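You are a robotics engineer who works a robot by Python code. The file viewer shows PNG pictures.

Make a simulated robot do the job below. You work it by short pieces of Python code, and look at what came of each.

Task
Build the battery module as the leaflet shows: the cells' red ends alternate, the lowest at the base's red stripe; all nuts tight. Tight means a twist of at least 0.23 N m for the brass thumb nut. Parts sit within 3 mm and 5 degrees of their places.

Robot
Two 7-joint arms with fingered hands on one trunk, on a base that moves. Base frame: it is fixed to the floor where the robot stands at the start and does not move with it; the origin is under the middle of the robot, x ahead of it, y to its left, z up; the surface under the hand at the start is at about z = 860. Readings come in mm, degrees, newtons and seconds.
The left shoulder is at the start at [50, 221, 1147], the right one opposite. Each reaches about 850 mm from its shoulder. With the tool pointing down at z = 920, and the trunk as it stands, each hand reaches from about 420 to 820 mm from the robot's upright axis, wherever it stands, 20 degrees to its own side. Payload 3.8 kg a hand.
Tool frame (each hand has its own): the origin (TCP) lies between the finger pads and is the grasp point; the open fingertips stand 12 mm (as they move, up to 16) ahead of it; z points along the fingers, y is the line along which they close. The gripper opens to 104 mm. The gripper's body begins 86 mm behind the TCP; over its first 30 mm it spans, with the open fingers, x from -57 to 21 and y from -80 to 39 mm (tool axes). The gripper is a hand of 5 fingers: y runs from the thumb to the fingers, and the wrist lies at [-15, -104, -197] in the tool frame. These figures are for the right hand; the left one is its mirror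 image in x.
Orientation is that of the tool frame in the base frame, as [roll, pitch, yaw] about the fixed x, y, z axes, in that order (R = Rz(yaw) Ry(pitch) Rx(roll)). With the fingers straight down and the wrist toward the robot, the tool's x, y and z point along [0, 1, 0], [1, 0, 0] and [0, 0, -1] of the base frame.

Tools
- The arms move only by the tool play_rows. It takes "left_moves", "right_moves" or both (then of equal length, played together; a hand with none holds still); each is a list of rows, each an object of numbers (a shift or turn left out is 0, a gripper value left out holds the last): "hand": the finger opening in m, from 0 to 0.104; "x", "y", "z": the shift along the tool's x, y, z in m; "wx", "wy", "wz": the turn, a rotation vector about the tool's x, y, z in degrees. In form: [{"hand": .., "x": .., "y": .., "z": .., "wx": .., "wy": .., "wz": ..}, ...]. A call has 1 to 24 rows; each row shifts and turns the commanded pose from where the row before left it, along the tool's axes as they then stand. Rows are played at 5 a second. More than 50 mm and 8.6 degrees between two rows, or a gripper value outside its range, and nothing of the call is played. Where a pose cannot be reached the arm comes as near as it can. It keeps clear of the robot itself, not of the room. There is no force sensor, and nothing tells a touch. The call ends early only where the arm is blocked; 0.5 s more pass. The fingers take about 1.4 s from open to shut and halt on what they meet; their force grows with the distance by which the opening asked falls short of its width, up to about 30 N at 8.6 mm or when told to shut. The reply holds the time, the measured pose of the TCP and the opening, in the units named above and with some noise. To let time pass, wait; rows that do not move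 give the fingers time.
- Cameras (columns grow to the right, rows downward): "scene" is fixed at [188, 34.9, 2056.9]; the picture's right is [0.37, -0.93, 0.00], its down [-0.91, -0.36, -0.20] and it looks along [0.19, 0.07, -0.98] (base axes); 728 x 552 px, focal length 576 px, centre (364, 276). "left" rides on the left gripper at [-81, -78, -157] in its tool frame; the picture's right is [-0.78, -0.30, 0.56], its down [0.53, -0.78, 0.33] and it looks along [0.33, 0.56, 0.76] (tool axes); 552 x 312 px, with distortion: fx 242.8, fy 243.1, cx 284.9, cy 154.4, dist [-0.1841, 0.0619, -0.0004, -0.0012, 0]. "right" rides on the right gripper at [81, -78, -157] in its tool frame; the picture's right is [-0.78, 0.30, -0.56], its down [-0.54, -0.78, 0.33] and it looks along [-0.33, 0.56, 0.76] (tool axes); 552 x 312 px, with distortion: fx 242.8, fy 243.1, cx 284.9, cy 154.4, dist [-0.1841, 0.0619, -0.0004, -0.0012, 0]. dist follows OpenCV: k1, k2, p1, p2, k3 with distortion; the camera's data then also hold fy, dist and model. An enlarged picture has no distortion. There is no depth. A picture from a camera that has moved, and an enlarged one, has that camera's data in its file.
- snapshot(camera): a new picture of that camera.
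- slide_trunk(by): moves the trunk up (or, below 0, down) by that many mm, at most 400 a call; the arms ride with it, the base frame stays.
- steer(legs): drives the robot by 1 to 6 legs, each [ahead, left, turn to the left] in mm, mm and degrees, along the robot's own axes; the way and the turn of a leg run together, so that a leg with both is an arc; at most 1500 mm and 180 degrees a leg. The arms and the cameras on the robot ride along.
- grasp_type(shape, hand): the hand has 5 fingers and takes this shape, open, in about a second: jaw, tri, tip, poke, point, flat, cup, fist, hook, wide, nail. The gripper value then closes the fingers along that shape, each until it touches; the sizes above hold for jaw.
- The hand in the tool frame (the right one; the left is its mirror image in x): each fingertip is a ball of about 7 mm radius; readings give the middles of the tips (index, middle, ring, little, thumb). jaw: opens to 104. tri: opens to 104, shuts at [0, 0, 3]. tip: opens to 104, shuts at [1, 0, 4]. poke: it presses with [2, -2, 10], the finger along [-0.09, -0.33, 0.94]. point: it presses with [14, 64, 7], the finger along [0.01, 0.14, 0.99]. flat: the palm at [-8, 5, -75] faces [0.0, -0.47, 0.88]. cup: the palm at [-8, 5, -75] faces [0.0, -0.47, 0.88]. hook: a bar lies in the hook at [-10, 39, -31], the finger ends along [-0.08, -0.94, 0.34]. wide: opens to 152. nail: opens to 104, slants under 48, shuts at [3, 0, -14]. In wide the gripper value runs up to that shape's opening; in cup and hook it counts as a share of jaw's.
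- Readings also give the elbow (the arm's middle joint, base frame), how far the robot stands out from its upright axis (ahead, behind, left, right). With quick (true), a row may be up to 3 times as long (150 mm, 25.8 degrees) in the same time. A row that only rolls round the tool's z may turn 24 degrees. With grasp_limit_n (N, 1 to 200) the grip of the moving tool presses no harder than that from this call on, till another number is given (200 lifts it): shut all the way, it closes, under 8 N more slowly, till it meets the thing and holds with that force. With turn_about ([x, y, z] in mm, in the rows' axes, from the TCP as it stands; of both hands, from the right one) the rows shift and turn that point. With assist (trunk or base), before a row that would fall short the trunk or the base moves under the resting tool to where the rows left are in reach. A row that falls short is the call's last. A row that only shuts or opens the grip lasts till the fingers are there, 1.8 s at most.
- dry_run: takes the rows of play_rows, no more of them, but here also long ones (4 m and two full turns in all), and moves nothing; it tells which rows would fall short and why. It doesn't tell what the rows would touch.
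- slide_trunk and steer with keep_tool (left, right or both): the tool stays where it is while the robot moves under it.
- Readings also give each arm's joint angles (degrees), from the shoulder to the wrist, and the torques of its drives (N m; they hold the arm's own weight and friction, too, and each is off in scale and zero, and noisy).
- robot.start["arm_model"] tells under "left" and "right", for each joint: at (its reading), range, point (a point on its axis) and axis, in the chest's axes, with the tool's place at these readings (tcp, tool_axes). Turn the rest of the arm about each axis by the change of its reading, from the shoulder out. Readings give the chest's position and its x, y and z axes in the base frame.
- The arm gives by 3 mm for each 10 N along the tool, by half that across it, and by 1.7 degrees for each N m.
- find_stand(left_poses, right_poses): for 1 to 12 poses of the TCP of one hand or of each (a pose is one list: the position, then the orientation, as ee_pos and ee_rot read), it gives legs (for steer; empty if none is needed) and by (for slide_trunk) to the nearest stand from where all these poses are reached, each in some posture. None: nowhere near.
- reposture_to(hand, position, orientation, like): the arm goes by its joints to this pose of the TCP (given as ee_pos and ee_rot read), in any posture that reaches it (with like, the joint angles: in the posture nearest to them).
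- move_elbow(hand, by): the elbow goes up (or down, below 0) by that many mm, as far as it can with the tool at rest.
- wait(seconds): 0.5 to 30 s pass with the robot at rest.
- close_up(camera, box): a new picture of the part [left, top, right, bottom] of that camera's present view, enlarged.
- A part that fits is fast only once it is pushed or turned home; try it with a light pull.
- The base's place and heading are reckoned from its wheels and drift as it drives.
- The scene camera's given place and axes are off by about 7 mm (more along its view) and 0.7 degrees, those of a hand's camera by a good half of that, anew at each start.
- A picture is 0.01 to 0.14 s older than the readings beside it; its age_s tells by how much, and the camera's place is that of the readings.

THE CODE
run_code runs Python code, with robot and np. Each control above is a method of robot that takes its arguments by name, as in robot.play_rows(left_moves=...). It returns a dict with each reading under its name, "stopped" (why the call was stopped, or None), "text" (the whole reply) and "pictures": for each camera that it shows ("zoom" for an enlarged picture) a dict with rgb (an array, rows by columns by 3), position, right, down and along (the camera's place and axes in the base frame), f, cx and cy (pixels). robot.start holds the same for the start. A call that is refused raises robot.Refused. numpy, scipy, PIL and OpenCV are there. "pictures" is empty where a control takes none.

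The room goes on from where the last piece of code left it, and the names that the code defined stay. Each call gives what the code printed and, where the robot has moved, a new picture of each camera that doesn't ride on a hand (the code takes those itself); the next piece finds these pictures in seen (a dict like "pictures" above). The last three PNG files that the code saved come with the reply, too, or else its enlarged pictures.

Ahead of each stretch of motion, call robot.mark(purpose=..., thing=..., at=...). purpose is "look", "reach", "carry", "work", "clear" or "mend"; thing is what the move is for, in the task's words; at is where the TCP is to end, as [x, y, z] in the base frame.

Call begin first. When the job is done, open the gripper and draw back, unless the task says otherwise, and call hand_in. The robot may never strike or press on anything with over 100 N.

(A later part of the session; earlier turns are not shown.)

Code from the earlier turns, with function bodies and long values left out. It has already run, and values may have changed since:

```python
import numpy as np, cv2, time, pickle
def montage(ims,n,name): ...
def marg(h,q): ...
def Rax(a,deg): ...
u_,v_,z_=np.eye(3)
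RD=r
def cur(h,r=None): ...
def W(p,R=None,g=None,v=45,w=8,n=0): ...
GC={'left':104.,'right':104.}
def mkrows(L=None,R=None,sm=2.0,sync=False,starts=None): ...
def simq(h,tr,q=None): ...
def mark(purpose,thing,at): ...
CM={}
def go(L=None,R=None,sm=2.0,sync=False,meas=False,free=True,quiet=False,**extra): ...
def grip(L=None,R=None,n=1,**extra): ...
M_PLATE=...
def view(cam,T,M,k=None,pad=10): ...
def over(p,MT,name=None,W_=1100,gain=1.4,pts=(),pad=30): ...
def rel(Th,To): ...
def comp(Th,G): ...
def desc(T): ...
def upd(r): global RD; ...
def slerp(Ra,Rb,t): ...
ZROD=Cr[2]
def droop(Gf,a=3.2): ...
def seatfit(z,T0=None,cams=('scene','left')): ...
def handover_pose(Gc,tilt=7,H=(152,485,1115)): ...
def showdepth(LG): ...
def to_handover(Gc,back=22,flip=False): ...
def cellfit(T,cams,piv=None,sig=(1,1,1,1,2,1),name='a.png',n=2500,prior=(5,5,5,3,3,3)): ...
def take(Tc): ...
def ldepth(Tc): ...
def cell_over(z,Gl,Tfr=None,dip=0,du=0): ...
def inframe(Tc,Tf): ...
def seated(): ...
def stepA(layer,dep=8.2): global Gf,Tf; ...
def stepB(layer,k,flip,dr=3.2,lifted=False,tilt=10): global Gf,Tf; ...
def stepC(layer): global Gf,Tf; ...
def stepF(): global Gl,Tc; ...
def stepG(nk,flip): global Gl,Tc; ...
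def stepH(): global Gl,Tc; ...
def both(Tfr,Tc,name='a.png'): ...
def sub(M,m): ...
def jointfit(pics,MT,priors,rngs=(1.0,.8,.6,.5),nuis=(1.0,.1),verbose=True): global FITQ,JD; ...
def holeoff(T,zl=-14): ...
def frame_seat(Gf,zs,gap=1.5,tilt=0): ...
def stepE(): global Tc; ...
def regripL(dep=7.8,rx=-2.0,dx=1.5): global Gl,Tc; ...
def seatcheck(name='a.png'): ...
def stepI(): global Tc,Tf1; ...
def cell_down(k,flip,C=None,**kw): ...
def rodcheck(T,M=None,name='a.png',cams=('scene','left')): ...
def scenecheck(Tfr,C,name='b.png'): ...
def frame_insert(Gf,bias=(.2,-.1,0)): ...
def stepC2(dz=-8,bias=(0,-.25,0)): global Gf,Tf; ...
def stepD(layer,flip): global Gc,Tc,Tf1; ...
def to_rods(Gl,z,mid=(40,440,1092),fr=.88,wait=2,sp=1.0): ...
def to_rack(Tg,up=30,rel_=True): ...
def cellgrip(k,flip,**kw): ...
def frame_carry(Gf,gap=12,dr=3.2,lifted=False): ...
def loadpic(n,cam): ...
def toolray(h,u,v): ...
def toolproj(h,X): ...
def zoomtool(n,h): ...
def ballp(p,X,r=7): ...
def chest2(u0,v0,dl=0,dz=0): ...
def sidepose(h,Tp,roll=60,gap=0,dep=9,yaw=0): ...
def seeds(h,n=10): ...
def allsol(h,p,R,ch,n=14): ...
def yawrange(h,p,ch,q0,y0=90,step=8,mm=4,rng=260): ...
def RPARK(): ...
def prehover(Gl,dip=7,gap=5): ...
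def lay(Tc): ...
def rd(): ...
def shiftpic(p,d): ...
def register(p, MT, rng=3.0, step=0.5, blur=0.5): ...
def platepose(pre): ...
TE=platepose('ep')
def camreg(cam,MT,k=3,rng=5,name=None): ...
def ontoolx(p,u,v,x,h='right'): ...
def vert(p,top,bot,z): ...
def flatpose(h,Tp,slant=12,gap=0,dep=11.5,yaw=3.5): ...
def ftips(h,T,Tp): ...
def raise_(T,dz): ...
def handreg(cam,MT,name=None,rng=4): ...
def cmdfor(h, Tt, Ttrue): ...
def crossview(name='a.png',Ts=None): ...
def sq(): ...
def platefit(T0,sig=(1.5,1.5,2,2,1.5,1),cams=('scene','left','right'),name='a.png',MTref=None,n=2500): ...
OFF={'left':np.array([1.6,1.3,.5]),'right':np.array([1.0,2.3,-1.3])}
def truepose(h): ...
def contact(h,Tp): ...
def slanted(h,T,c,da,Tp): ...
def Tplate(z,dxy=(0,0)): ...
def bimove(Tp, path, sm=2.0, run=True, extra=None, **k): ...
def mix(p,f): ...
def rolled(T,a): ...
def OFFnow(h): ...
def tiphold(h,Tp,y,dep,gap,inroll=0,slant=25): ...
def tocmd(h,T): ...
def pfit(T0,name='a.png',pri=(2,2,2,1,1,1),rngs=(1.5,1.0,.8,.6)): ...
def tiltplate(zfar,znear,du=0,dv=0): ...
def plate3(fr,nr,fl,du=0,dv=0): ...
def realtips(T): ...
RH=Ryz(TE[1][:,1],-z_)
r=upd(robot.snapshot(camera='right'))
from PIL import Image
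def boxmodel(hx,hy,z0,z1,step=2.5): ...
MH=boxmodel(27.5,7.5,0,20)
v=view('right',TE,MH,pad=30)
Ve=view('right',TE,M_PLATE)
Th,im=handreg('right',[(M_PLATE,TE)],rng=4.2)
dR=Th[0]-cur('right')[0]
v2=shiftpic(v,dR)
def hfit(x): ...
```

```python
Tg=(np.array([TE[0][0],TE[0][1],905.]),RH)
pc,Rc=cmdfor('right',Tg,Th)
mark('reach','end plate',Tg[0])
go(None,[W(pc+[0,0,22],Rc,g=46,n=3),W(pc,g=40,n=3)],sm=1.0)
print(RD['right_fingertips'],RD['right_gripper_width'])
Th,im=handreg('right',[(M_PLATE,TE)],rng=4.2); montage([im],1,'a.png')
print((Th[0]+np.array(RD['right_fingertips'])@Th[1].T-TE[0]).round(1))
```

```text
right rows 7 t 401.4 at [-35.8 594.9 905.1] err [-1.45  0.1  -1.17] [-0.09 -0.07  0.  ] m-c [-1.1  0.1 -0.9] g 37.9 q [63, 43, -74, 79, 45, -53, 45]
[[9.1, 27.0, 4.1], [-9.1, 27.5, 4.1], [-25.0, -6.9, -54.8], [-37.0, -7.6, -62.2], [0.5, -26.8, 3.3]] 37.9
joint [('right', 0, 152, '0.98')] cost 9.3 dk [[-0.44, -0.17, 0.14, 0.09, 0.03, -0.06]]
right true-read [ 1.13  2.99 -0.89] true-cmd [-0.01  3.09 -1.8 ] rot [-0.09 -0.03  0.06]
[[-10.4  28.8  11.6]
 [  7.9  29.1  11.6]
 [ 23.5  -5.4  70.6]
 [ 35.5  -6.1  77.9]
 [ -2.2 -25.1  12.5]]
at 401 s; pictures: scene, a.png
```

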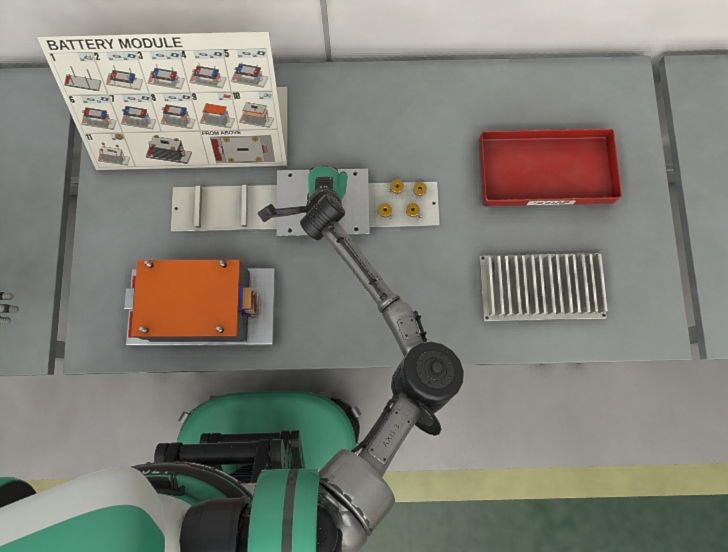

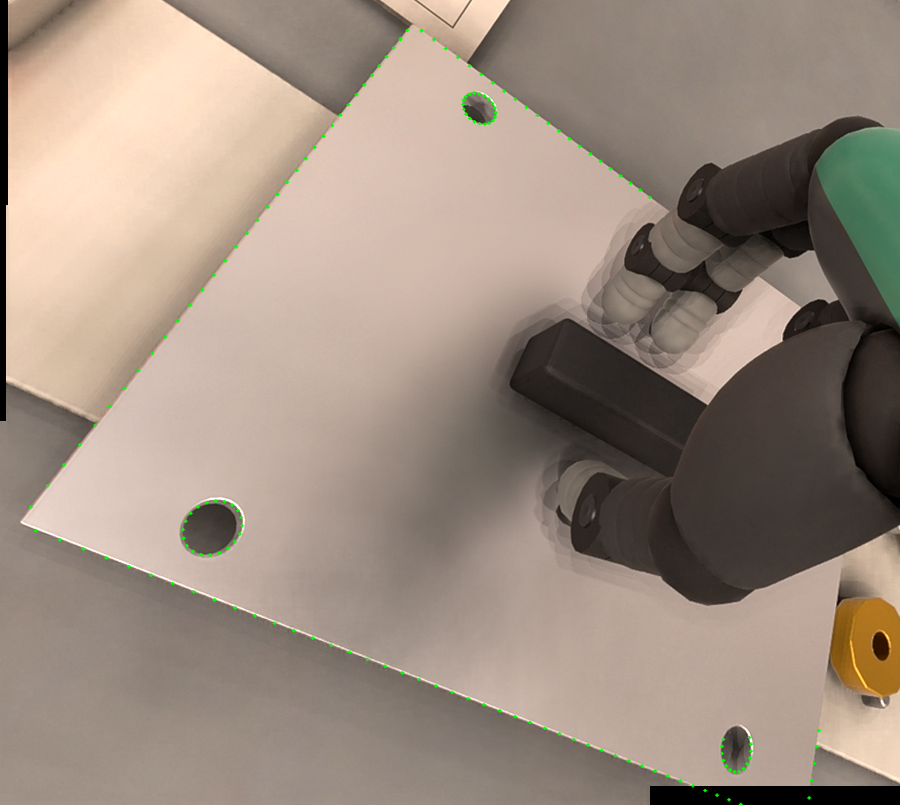

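```python
tq0=np.array(RD['right_joint torques'])
pc=CM['right'][0]+[1.4,-1.8,0.3]
mark('reach','end plate',Tg[0])
go(None,[W(pc,g=22,n=2)],sm=.5)
grip(None,0); print(RD['right_fingertips'],RD['right_gripper_width'])
mark('carry','end plate',Tg[0]+[0,0,45])
go(None,[W(pc+[0,0,10],n=2),W(pc+[0,0,45],n=2)],sm=1.0,free=False)
print(RD['right_fingertips'],RD['right_gripper_width'],np.array(RD['right_joint torques'])-tq0)
Te,V_=platefit(raise_(TE,44) if False else (TE[0]+[0,0,44],TE[1]),sig=(1.5,1.5,3,2,3,1.5),cams=('scene','right'))
print(desc(rel(truepose('right'),Te)))
```

```text
right rows 3 t 402.9 at [-35.4 593.4 905.9] err [-2.11  0.41 -0.45] [-0.06 -0.16  0.02] m-c [-1.8  0.3 -0.4] g 21.9 q [63, 43, -74, 80, 45, -53, 45]
right t 404.2 g 9.5 tips [[8.1, 12.8, 4.0], [-7.6, 12.9, 3.8], [-24.0, -7.5, -62.5], [-35.4, -8.2, -65.9], [0.1, -10.9, 2.8]] at [-34.4 593.8 905.9]
[[8.1, 12.8, 4.0], [-7.6, 12.9, 3.8], [-24.0, -7.5, -62.5], [-35.4, -8.2, -65.9], [0.1, -10.9, 2.8]] 9.5
right rows 5 t 405.7 at [-35.4 593.8 950.5] err [-2.11  0.74 -0.84] [-0.12 -0.1   0.08] m-c [-2.1  0.7 -0.8] g 5.7 q [66, 45, -71, 84, 47, -58, 44]
[[9.9, 13.0, 3.6], [-5.0, 12.0, 5.4], [-24.6, -4.1, -65.4], [-37.3, -5.3, -71.2], [3.4, -11.4, 3.2]] 5.7 [ 3.64 -0.98  2.72  0.13 -0.22  0.71  0.01]
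fit [('scene', 167, 'in 0.96'), ('right', 168, 'in 0.94')] sd [0.05 0.14 0.37 0.07 0.08 0.03] dk [[-1.21, 0.09, -0.05, -0.02, -0.04, 0.36]]
p [-36.24 595.   931.39] rpy [-2.89  3.16 -3.16]
p [ 1.85 -1.06 17.81] rpy [ 177.16   -3.13 -177.32]
at 406 s; pictures: scene, a.png
```

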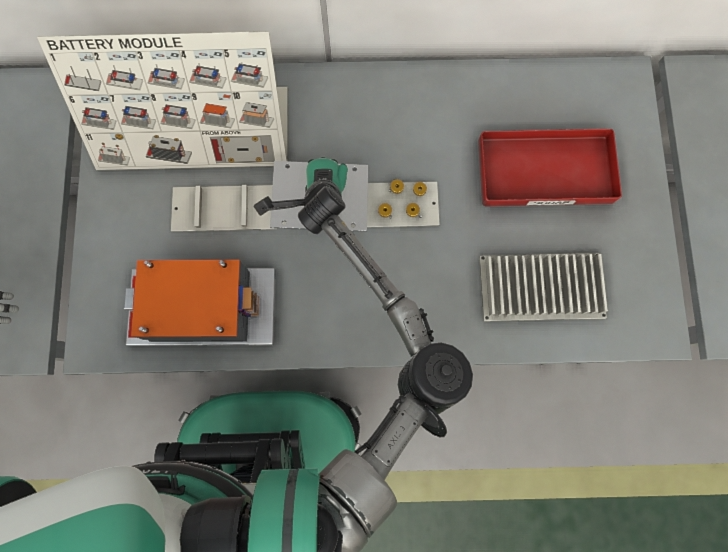

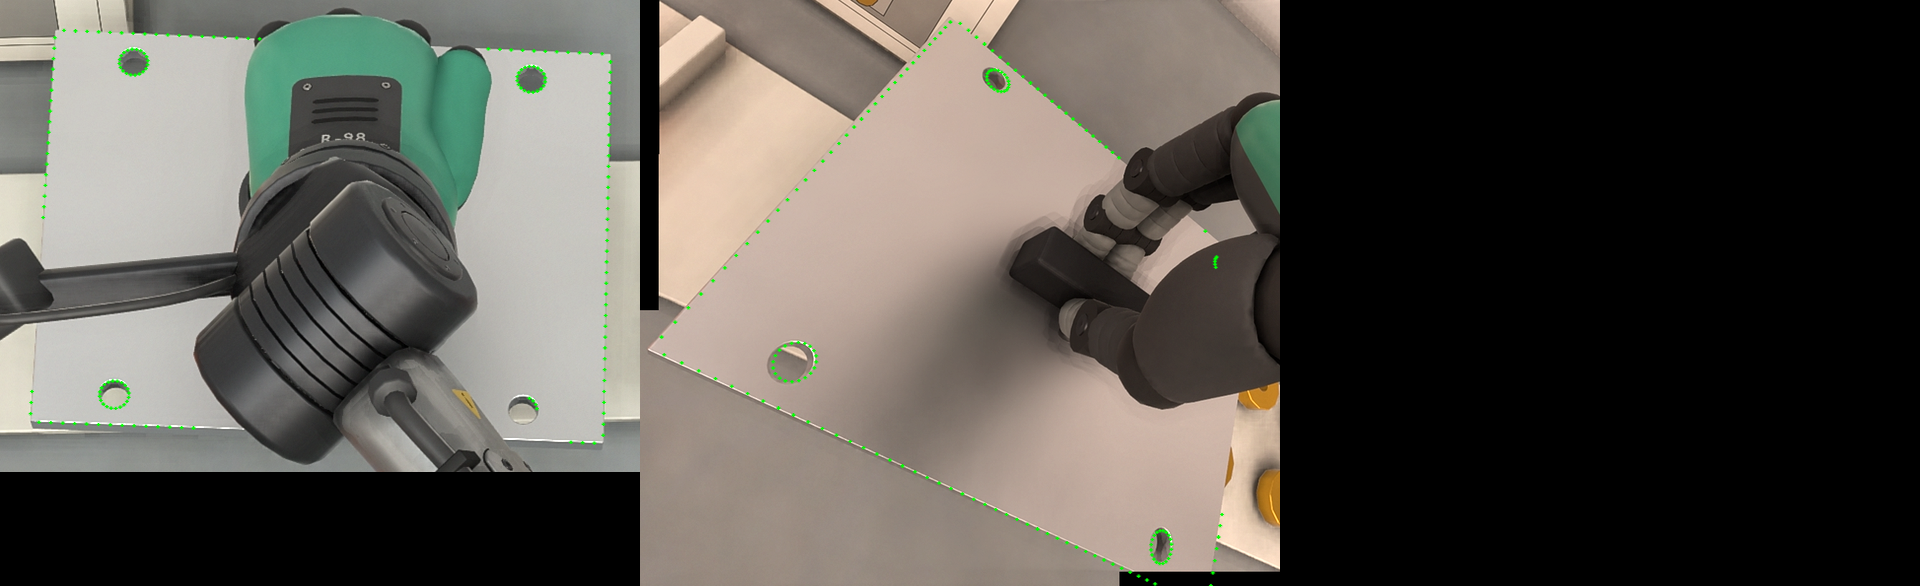

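```python
Gc=rel(Te,CM['right'])     # commanded hand pose in the plate's frame
Tov=Tplate(ZROD+7.5+12)
pf,Rf=comp(Tov,Gc); p0,R0c=CM['right']
WRr=[W(p0+[-12,-10,70],slerp(R0c,Rf,.3),v=40),W(np.array([-110,532,pf[2]+14]),slerp(R0c,Rf,.6),v=40),W(pf+[25,20,10],Rf,v=40),W(pf,n=2)]
kw,trs=mkrows(None,WRr,starts=CM,sm=2.)
Q,E=simq('right',trs['right'][1]); print(len(Q),Q[-1].round(0),min(marg('right',q) for q in Q).round(0),E.max().round(1))
Gp=rel(CM['right'],Te); cor=np.array([[x,y,-7.5] for x in(98,-98) for y in(73,-73)])
for p,R,g in trs['right'][1]:
    T=comp((p,R),Gp); A=T[0]+cor@T[1].T; print(A[3].round(0),A[:,2].min().round(0))
mark('carry','end plate',pf)
go(None,WRr,sm=2.,free=False)
print(RD['right_fingertips'],RD['right_gripper_width'])
Te,V_=platefit(Tov,sig=(2,2,3,2.5,2.5,1.5)); print(holeoff(Te,-7.5)); print(desc(rel(truepose('right'),Te)))
```

```text
14 [  73.   22.  -79.  121.   36. -105.   84.] 10.0 0.0
[-140.  526.  942.] 925.0
[-144.  522.  968.] 953.0
[-156.  512.  997.] 985.0
[-177.  494. 1017.] 1007.0
[-203.  473. 1032.] 1024.0
[-230.  450. 1038.] 1032.0
[-257.  426. 1038.] 1033.0
[-285.  401. 1036.] 1033.0
[-313.  376. 1035.] 1033.0
[-341.  352. 1034.] 1032.0
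[-363.  332. 1031.] 1031.0
[-378.  320. 1027.] 1027.0
[-387.  313. 1024.] 1024.0
[-390.  311. 1022.] 1022.0
right rows 14 t 409.0 at [-286.3  378.  1049.4] err [ 1.44 -0.04 -0.44] [-0.06 -0.03  0.25] m-c [ 1.4 -0.  -0.4] g 8.6 q [75, 22, -79, 121, 37, -104, 84]
[[6.0, 13.2, 3.6], [-12.5, 11.7, 3.8], [-24.6, -4.1, -65.4], [-37.3, -5.3, -71.2], [-0.8, -12.7, 3.2]] 8.6
fit [('scene', 138, 'in 0.96'), ('left', 229, 'in 0.79'), ('right', 160, 'in 0.97')] sd [0.12 0.11 0.41 0.08 0.06 0.03] dk [[1.24, 0.12, 1.12, 0.04, 0.1, 0.25], [1.19, -1.33, 0.48, -0.01, 0.11, -0.03]]
fit [('scene', 138, 'in 0.96'), ('left', 229, 'in 0.79'), ('right', 160, 'in 0.97')] sd [0.12 0.11 0.41 0.08 0.06 0.03] dk [[1.24, 0.12, 1.12, 0.04, 0.1, 0.25], [1.19, -1.33, 0.47, -0.01, 0.11, -0.03]]
fit [('scene', 138, 'in 0.96'), ('left', 229, 'in 0.79'), ('right', 160, 'in 0.97')] sd [0.12 0.11 0.41 0.08 0.06 0.03] dk [[1.24, 0.12, 1.12, 0.04, 0.1, 0.25], [1.19, -1.33, 0.47, -0.01, 0.11, -0.03]]
p [-284.39  381.37 1030.19] rpy [-0.42 -1.21 -2.98]
[[ 6.92 -1.44 13.3 ]
 [ 3.8  -1.32 14.21]
 [ 7.09  2.05 10.36]
 [ 3.97  2.17 11.26]]
p [ 0.03  0.16 18.  ] rpy [ 176.6    -1.77 -175.77]
at 409 s; pictures: scene, a.png
```

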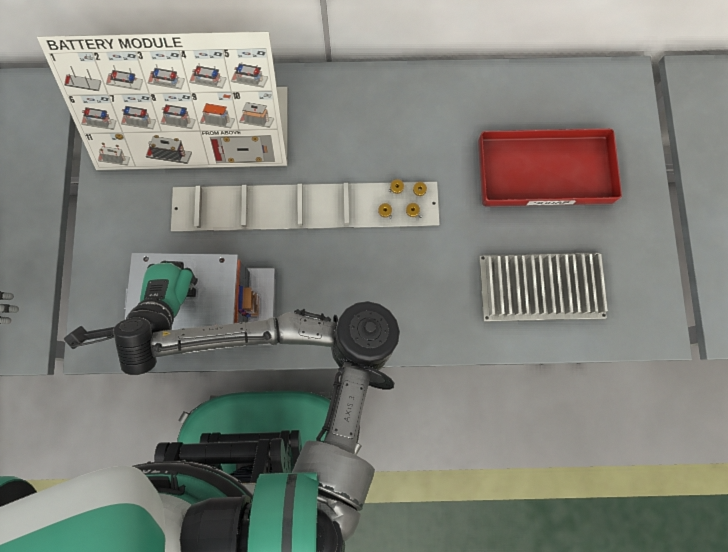

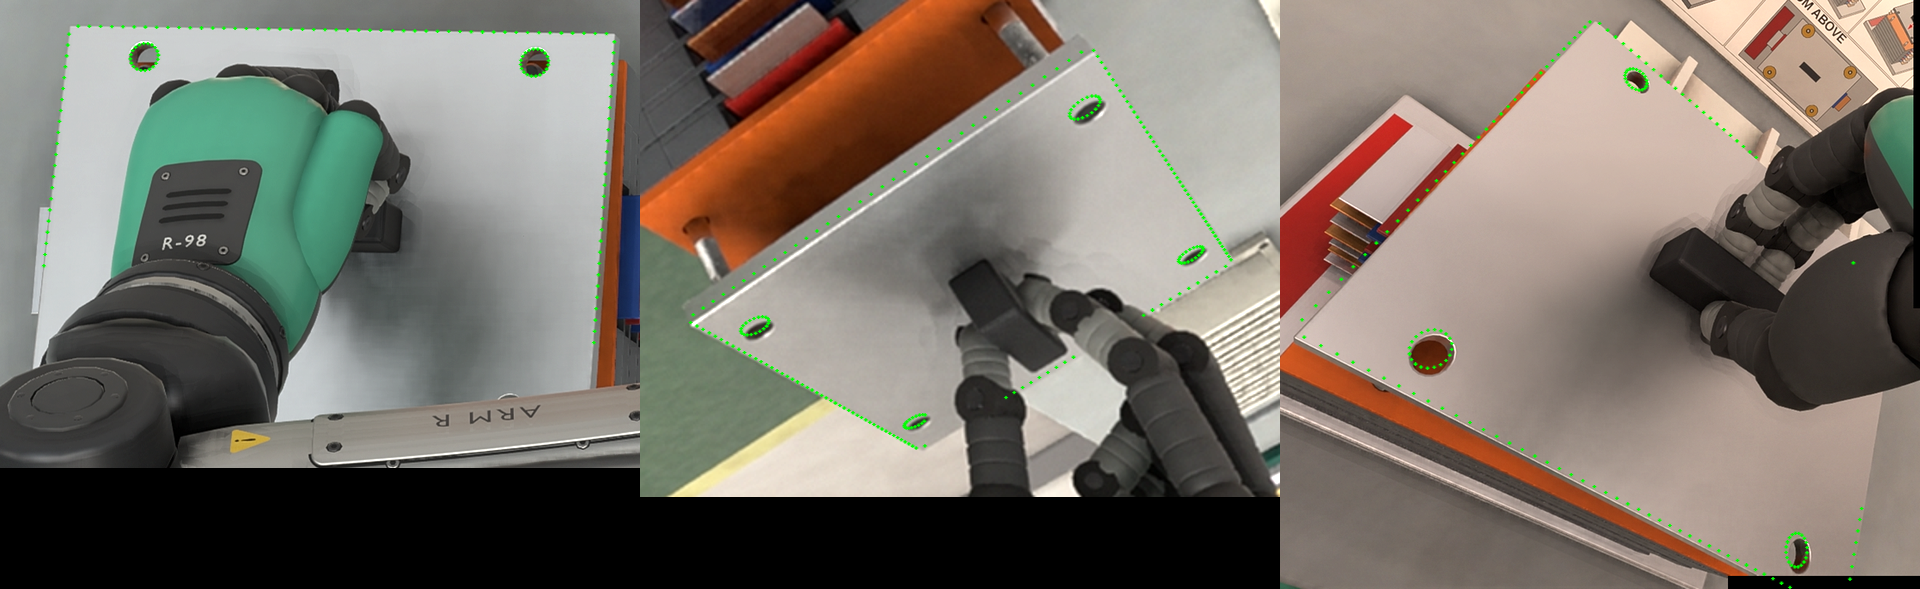

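```python
def emove(Te,Tt,n=3,sm=1.0):
    pf,Rf=comp(Tt,rel(Te,CM['right'])); go(None,[W(pf,Rf,n=n)],sm=sm,free=False); print(RD['right_fingertips'],RD['right_gripper_width'])
def efit(T0,sig=(1,1,1.5,1,1,.7)):
    T,V=platefit(T0,sig=sig,n=1500); print(holeoff(T,-7.5)); print('inhand',desc(rel(truepose('right'),T))); return T,V
Tt=Tplate(ZROD+7.5+3.5)
emove(Te,Tt,4)
Te,V_=efit(Tt)
```

```text
right rows 5 t 410.5 at [-293.1  378.7 1041.9] err [-0.58  1.31  0.75] [-0.12 -0.4   0.21] m-c [-0.6  1.3  0.7] g 6.5 q [74, 22, -80, 121, 35, -102, 84]
[[6.4, 7.9, 2.9], [-4.6, 14.4, 5.3], [-24.6, -4.1, -65.4], [-37.3, -5.3, -71.2], [-10.7, -11.6, 0.7]] 6.5
fit [('scene', 138, 'in 0.65'), ('left', 230, 'in 0.38'), ('right', 149, 'in 0.64')] sd [0.23 0.21 0.51 0.12 0.1  0.08] dk [[-0.46, -0.36, 0.19, -0.03, -0.03, -0.05], [0.11, -1.12, -0.62, 0.02, 0.02, 0.03]]
fit [('scene', 136, 'in 0.65'), ('left', 227, 'in 0.47'), ('right', 175, 'in 0.67')] sd [0.18 0.17 0.49 0.1  0.1  0.07] dk [[-0.82, 1.64, -0.87, -0.04, -0.08, -0.21], [-0.99, -0.09, 1.18, 0.05, 0.03, 0.18]]
fit [('scene', 136, 'in 0.65'), ('left', 230, 'in 0.41'), ('right', 155, 'in 0.61')] sd [0.17 0.21 0.49 0.11 0.09 0.07] dk [[0.33, -0.05, -0.83, -0.06, -0.06, 0.05], [-0.23, -0.82, 0.42, 0.06, 0.03, -0.07]]
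p [-287.04  379.92 1008.49] rpy [-9.84 -0.34 -0.98]
[[  2.1   -2.5  -19.48]
 [  3.25  -0.7    1.7 ]
 [  2.07  -3.9  -20.31]
 [  3.22  -2.1    0.87]]
inhand p [-3.72 -3.1  32.15] rpy [ 166.84   -1.83 -176.38]
at 410 s; pictures: scene, a.png
```

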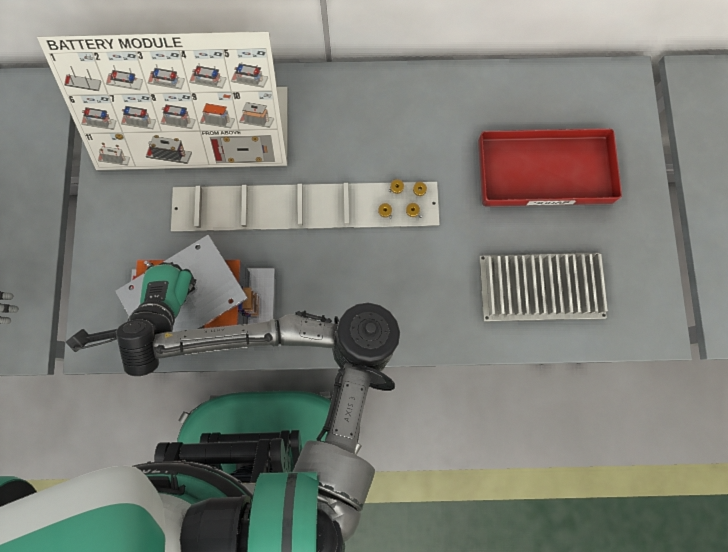

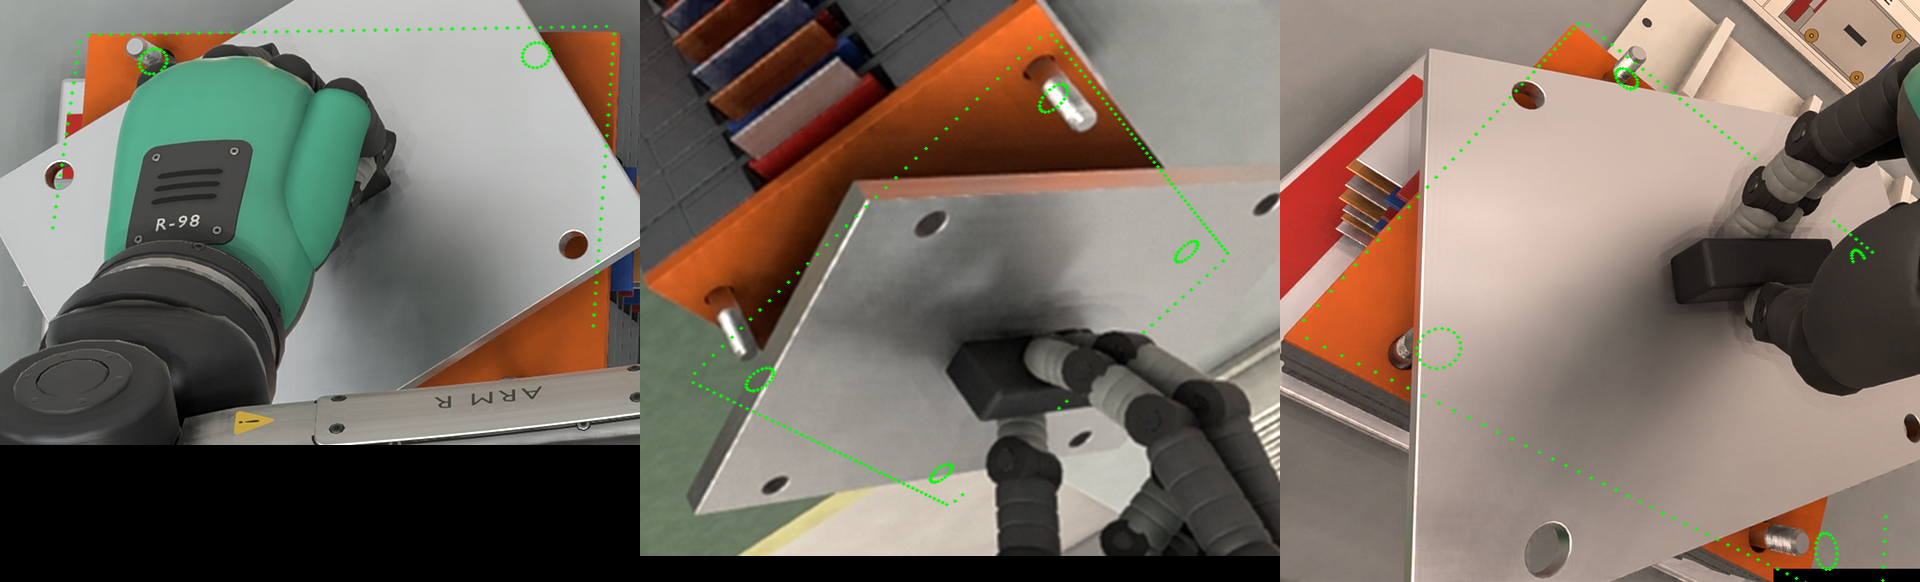

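```python
T0=(Tt[0].copy(),Rax(z_,33)@Tt[1])
Te,V_=platefit(T0,sig=(4,4,4,4,4,3),n=4000)
print('inhand',desc(rel(truepose('right'),Te)))
rods=np.array([[-358.0,444.8],[-218.0,441.0],[-361.3,320.9],[-221.4,317.0]])
print(((np.c_[rods,np.full(4,ZROD)]-Te[0])@Te[1]).round(1))
p,R=truepose('right'); print(((p+np.array(RD['right_fingertips'])@R.T-Te[0])@Te[1]).round(1))
print(RD['right_joint torques'])
```

```text
fit [('scene', 164, 'in 0.93'), ('left', 228, 'in 0.86'), ('right', 120, 'in 0.78')] sd [0.11 0.1  0.4  0.07 0.08 0.03] dk [[-0.07, -0.04, 0.18, 0.1, -0.1, 0.38], [-1.06, 0.52, 0.2, -0.02, -0.13, 0.88]]
fit [('scene', 164, 'in 0.93'), ('left', 228, 'in 0.86'), ('right', 120, 'in 0.78')] sd [0.11 0.1  0.4  0.07 0.08 0.03] dk [[-0.07, -0.04, 0.18, 0.1, -0.1, 0.38], [-1.06, 0.52, 0.2, -0.02, -0.13, 0.88]]
fit [('scene', 164, 'in 0.93'), ('left', 228, 'in 0.86'), ('right', 120, 'in 0.78')] sd [0.11 0.1  0.4  0.07 0.08 0.03] dk [[-0.07, -0.04, 0.18, 0.1, -0.1, 0.38], [-1.06, 0.52, 0.2, -0.02, -0.13, 0.88]]
p [-286.4   380.01 1023.97] rpy [-4.11  0.95 31.74]
inhand p [-5.01 -2.19 16.73] rpy [174.27  -4.57 150.93]
[[-26.6  93.5  -7.3]
 [ 90.5  16.7 -10.9]
 [-94.6  -9.7 -15.9]
 [ 22.3 -86.6 -19.5]]
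[[ -6.2  13.   14.8]
 [  6.8  13.4  13.4]
 [  9.6 -19.4  81.6]
 [ 19.6 -27.3  87.5]
 [ -0.9 -12.5  14.8]]
[12.95, -0.25, 9.25, 1.97, -1.43, 0.29, -0.13]
at 410 s; pictures: a.png
```

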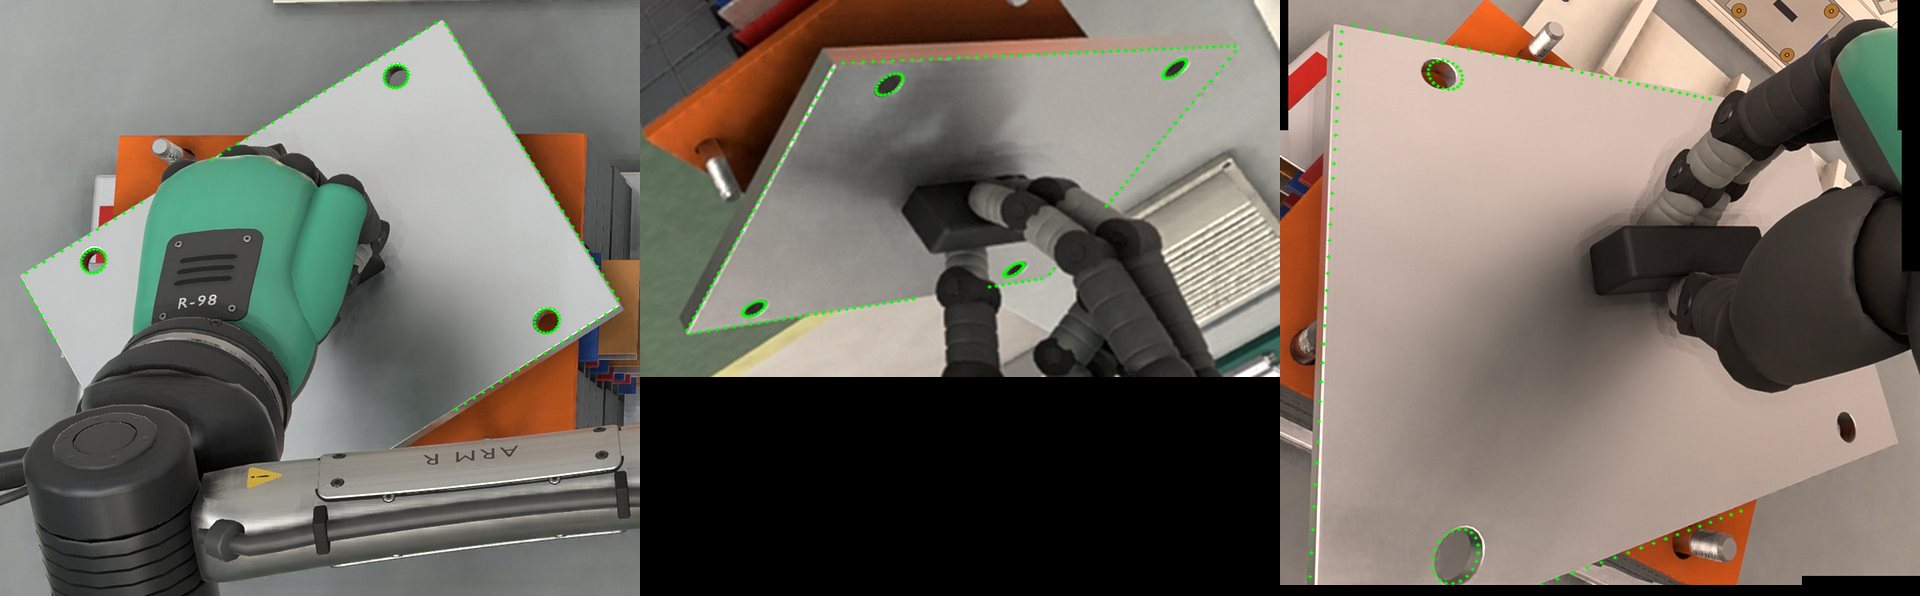

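```python
mark('mend','end plate',CM['right'][0]+[0,0,10])
go(None,[W(CM['right'][0]+[0,0,10],n=4)],sm=1.0,free=False); print(RD['right_fingertips'],RD['right_gripper_width'])
for F_ in(25,21,18):
    r=upd(robot.play_rows(right_moves=[{}],grasp_limit_n=F_)); print(F_,RD['t'],RD['right_fingertips'],RD['right_gripper_width'])
    if abs(RD['right_fingertips'][4][0])<2 and F_<=21: break
```

```text
right rows 5 t 412.0 at [-291.9  377.2 1051.1] err [ 0.68 -0.24 -0.08] [-0.15 -0.31  0.22] m-c [ 0.7 -0.2 -0.1] g 7.8 q [74, 22, -79, 122, 36, -103, 84]
[[9.8, 13.5, 3.7], [-11.1, 9.8, 3.4], [-24.6, -4.1, -65.4], [-37.3, -5.3, -71.2], [2.9, -13.5, 2.9]] 7.8
25 412.7 [[9.5, 14.0, 4.1], [-9.3, 8.6, 2.9], [-24.6, -4.1, -65.4], [-37.3, -5.3, -71.2], [5.3, -13.2, 2.3]] 7.9
21 413.4 [[7.7, 12.6, 3.9], [-7.8, 11.6, 3.5], [-24.6, -4.1, -65.4], [-37.3, -5.3, -71.2], [1.7, -12.2, 2.9]] 8.7
at 413 s; pictures: scene
```

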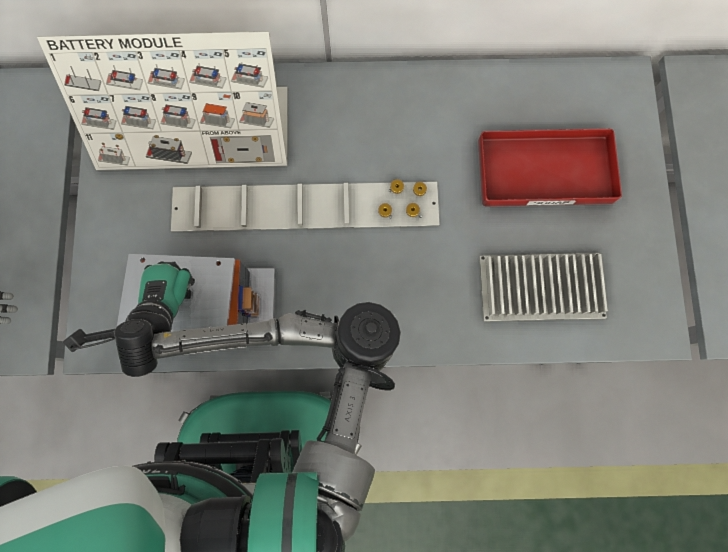

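```python
for i in range(3):
    r=upd(robot.wait(seconds=.5)); print(RD['t'],RD['right_fingertips'],RD['right_gripper_width'])
Te,V_=efit((Tt[0]+[0,0,10],Rax(z_,-3)@Tt[1]),sig=(2,2,2,2,2,3))
p,R=truepose('right'); print(((p+np.array(RD['right_fingertips'])@R.T-Te[0])@Te[1]).round(1))
```

```text
413.9 [[7.7, 12.6, 3.9], [-9.0, 13.6, 4.1], [-24.6, -4.1, -65.4], [-37.3, -5.3, -71.2], [0.1, -11.1, 2.5]] 9.7
414.4 [[7.7, 12.6, 3.9], [-9.0, 13.6, 4.1], [-24.6, -4.1, -65.4], [-37.3, -5.3, -71.2], [0.2, -12.2, 3.2]] 9.7
414.9 [[7.7, 12.6, 3.9], [-9.0, 13.6, 4.1], [-24.6, -4.1, -65.4], [-37.3, -5.3, -71.2], [0.2, -12.2, 3.2]] 9.7
fit [('scene', 142, 'in 1.00'), ('left', 214, 'in 0.82'), ('right', 185, 'in 0.89')] sd [0.11 0.1  0.37 0.08 0.06 0.03] dk [[-0.14, 0.39, 1.77, 0.04, 0.03, 0.24], [0.24, -0.87, -0.4, -0.04, 0.05, 0.05]]
fit [('scene', 142, 'in 1.00'), ('left', 214, 'in 0.81'), ('right', 185, 'in 0.89')] sd [0.11 0.1  0.37 0.08 0.06 0.03] dk [[-0.11, 0.38, 1.76, 0.04, 0.03, 0.24], [0.24, -0.87, -0.4, -0.03, 0.05, 0.05]]
fit [('scene', 142, 'in 1.00'), ('left', 214, 'in 0.81'), ('right', 185, 'in 0.89')] sd [0.11 0.1  0.37 0.08 0.06 0.03] dk [[-0.11, 0.38, 1.75, 0.04, 0.03, 0.24], [0.24, -0.87, -0.4, -0.03, 0.05, 0.05]]
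p [-292.23  378.71 1030.11] rpy [-4.51  0.47  2.44]
[[-6.98  1.83  6.77]
 [ 1.73  2.28 16.53]
 [-6.9  -7.93  7.91]
 [ 1.81 -7.47 17.67]]
inhand p [ 1.32 -1.19 18.93] rpy [ 172.24   -2.38 -179.76]
[[ -7.1  11.6  16.5]
 [  9.6  12.6  17.1]
 [ 22.4 -14.3  84.2]
 [ 34.9 -16.3  90.3]
 [  0.5 -13.   14.1]]
at 415 s; pictures: scene, a.png
```

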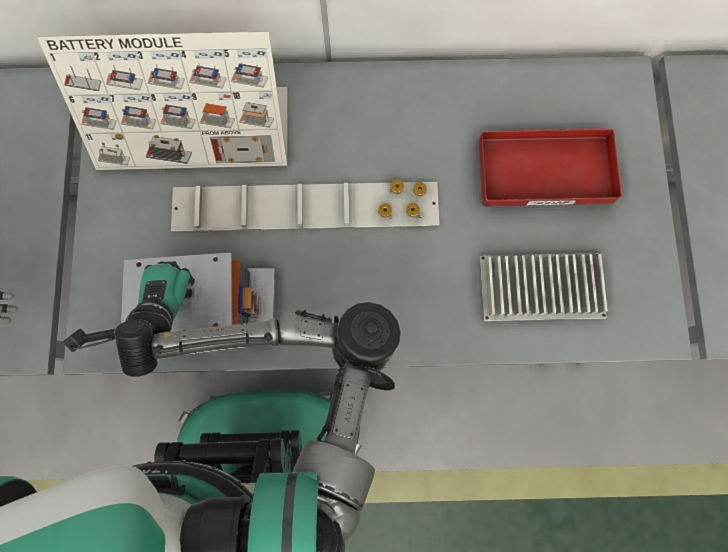

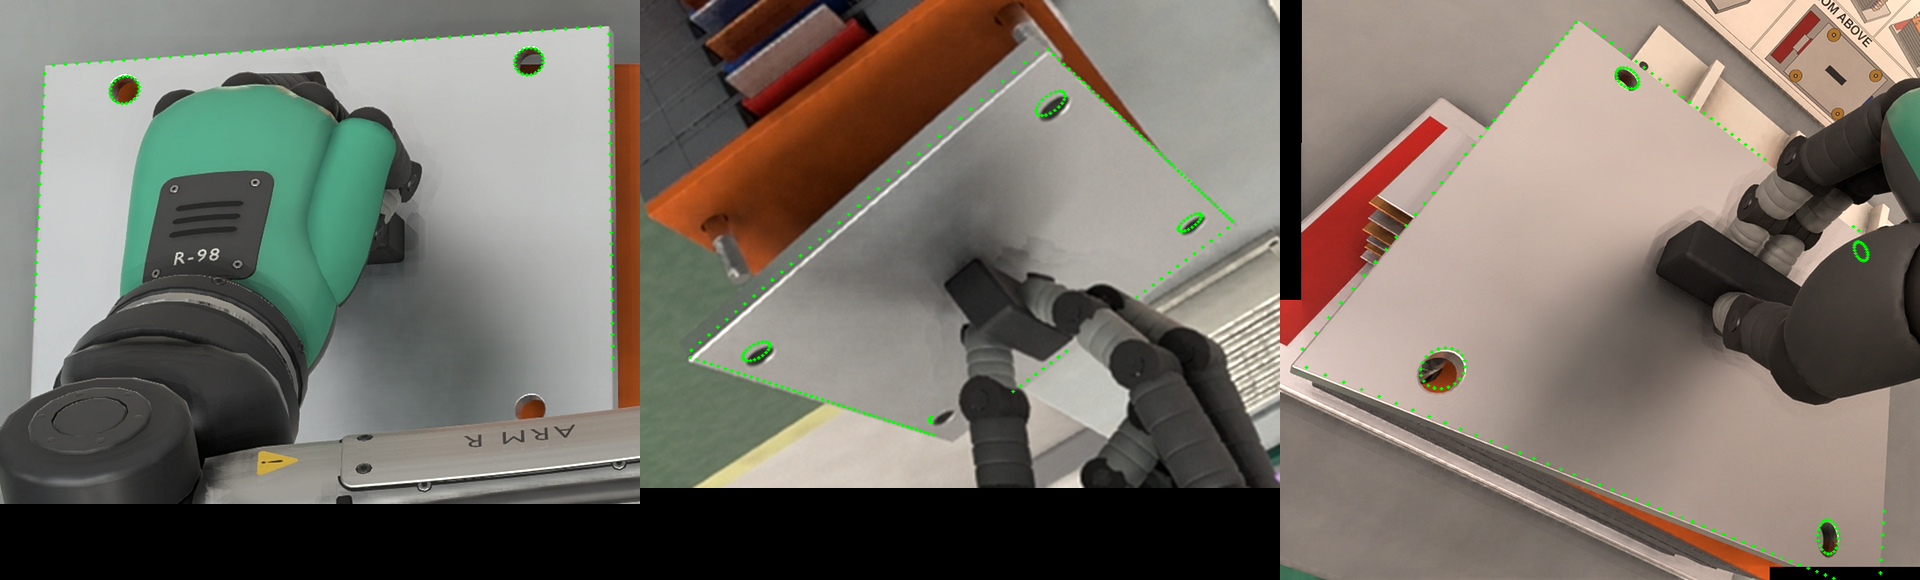

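```python
Tt=Tplate(ZROD+7.5+4.5)
pf,Rf=comp(Tt,rel(Te,CM['right'])); kw,trs=mkrows(None,[W(pf,Rf,n=5)],starts=CM,sm=1.); Q,E=simq('right',trs['right'][1]); print(Q[-1].round(0),E.max()); assert E.max()<.5
mark('carry','end plate',pf)
emove(Te,Tt,5)
Te,V_=efit(Tt,sig=(1.5,1.5,1.5,1.5,1.5,1.5))
def tipsin(T):
    p,R=truepose('right'); print('tips',((p+np.array(RD['right_fingertips'])[[0,1,4]]@R.T-T[0])@T[1]).round(1).tolist())
tipsin(Te)
```

```text
[  74.   21.  -82.  122.   30. -106.   89.] 0.034551252038280744
right rows 6 t 416.5 at [-288.8  378.6 1042.1] err [ 1.56  0.56 -1.21] [ 0.07 -0.13  0.2 ] m-c [ 1.6  0.6 -1.2] g 9.6 q [74, 21, -83, 123, 30, -106, 89]
[[9.6, 11.2, 2.9], [-8.6, 13.5, 4.2], [-24.6, -4.1, -65.4], [-37.3, -5.3, -71.2], [-3.5, -13.0, 2.5]] 9.6
fit [('scene', 162, 'in 0.56'), ('left', 213, 'in 0.38'), ('right', 191, 'in 0.57')] sd [0.18 0.17 0.49 0.11 0.09 0.06] dk [[-0.09, 0.13, 1.57, 0.04, 0.05, -0.05], [-0.3, 0.46, -1.23, -0.05, -0.02, 0.02]]
fit [('scene', 168, 'in 0.97'), ('left', 207, 'in 0.89'), ('right', 171, 'in 0.95')] sd [0.1  0.09 0.37 0.07 0.06 0.02] dk [[1.13, -0.33, 1.87, 0.0, -0.02, 0.2], [1.19, 0.15, -0.09, -0.03, 0.19, 0.06]]
p [-288.79  380.72 1021.18] rpy [-0.49  1.    8.81]
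[[-11.22  11.6    1.51]
 [ 11.14  13.02   2.58]
 [ -9.6  -13.62   3.96]
 [ 12.76 -12.2    5.03]]
inhand p [ 1.89 -2.86 19.3 ] rpy [172.17  -4.93 170.07]
tips [[-6.6, 12.9, 17.8], [11.8, 12.0, 18.0], [2.1, -13.1, 15.4]]
at 416 s; pictures: scene, a.png
```

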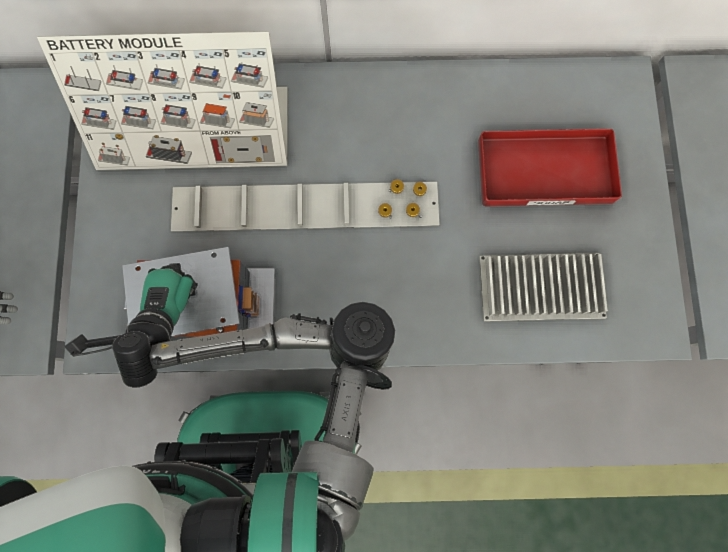

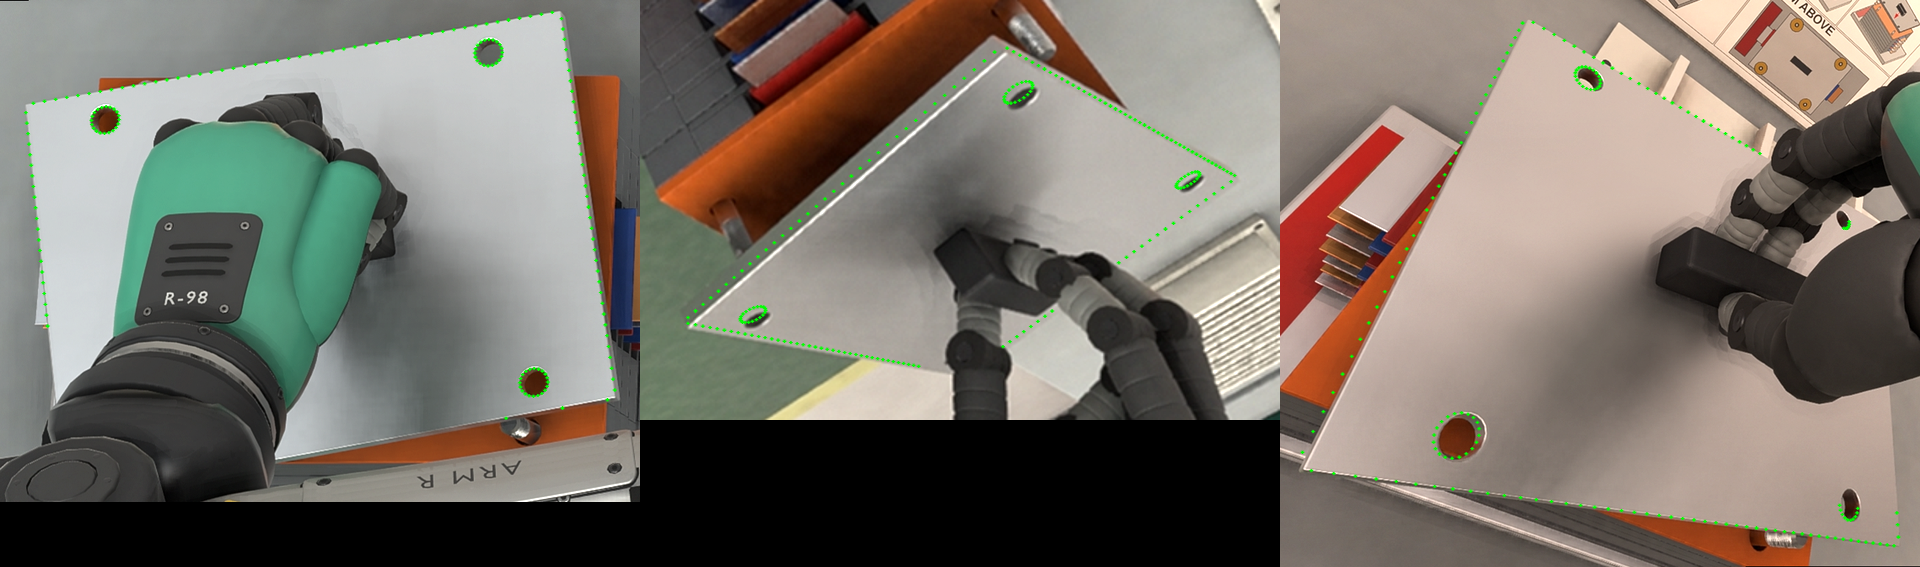

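```python
r=upd(robot.play_rows(right_moves=[{'hand':0.005}])); GC['right']=5; print(RD['t'],RD['right_fingertips'],RD['right_gripper_width'])
for i in range(2):
    r=upd(robot.wait(seconds=.5)); print(RD['t'],RD['right_fingertips'],RD['right_gripper_width'])
Te,V_=efit((Tt[0],Rax(z_,2)@Tt[1]),sig=(1.5,1.5,1.5,1.5,1.5,4)); tipsin(Te)
```

```text
417.2 [[9.1, 11.6, 4.8], [-7.7, 14.2, 3.4], [-24.6, -4.1, -65.4], [-37.3, -5.3, -71.2], [-0.6, -12.9, 3.6]] 9.8
417.7 [[8.8, 12.0, 2.4], [-7.7, 14.2, 3.4], [-24.6, -4.1, -65.4], [-37.3, -5.3, -71.2], [-0.6, -12.9, 3.6]] 10.3
418.2 [[8.3, 11.5, 4.3], [-7.7, 14.2, 3.4], [-24.6, -4.1, -65.4], [-37.3, -5.3, -71.2], [-0.6, -12.9, 3.6]] 9.6
fit [('scene', 165, 'in 0.99'), ('left', 209, 'in 0.84'), ('right', 192, 'in 0.97')] sd [0.1  0.09 0.35 0.07 0.06 0.02] dk [[1.27, -0.2, 1.84, 0.02, 0.04, 0.16], [1.2, 0.07, 0.04, -0.07, 0.19, -0.06]]
fit [('scene', 165, 'in 0.99'), ('left', 209, 'in 0.84'), ('right', 192, 'in 0.97')] sd [0.1  0.09 0.35 0.07 0.06 0.02] dk [[1.27, -0.2, 1.84, 0.02, 0.04, 0.16], [1.2, 0.07, 0.04, -0.08, 0.19, -0.06]]
fit [('scene', 165, 'in 0.99'), ('left', 209, 'in 0.84'), ('right', 192, 'in 0.97')] sd [0.1  0.09 0.35 0.07 0.06 0.02] dk [[1.27, -0.2, 1.84, 0.02, 0.04, 0.16], [1.2, 0.07, 0.04, -0.08, 0.19, -0.06]]
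p [-290.02  380.98 1021.02] rpy [0.24 0.92 4.4 ]
[[-7.09  7.17  2.25]
 [ 5.77  7.49  1.74]
 [-6.71 -7.36  4.49]
 [ 6.15 -7.04  3.98]]
inhand p [ 3.05 -2.57 19.94] rpy [172.59  -4.27 174.44]
tips [[-5.0, 12.4, 17.1], [11.1, 13.3, 19.3], [1.4, -12.7, 15.0]]
at 418 s; pictures: scene, a.png
```

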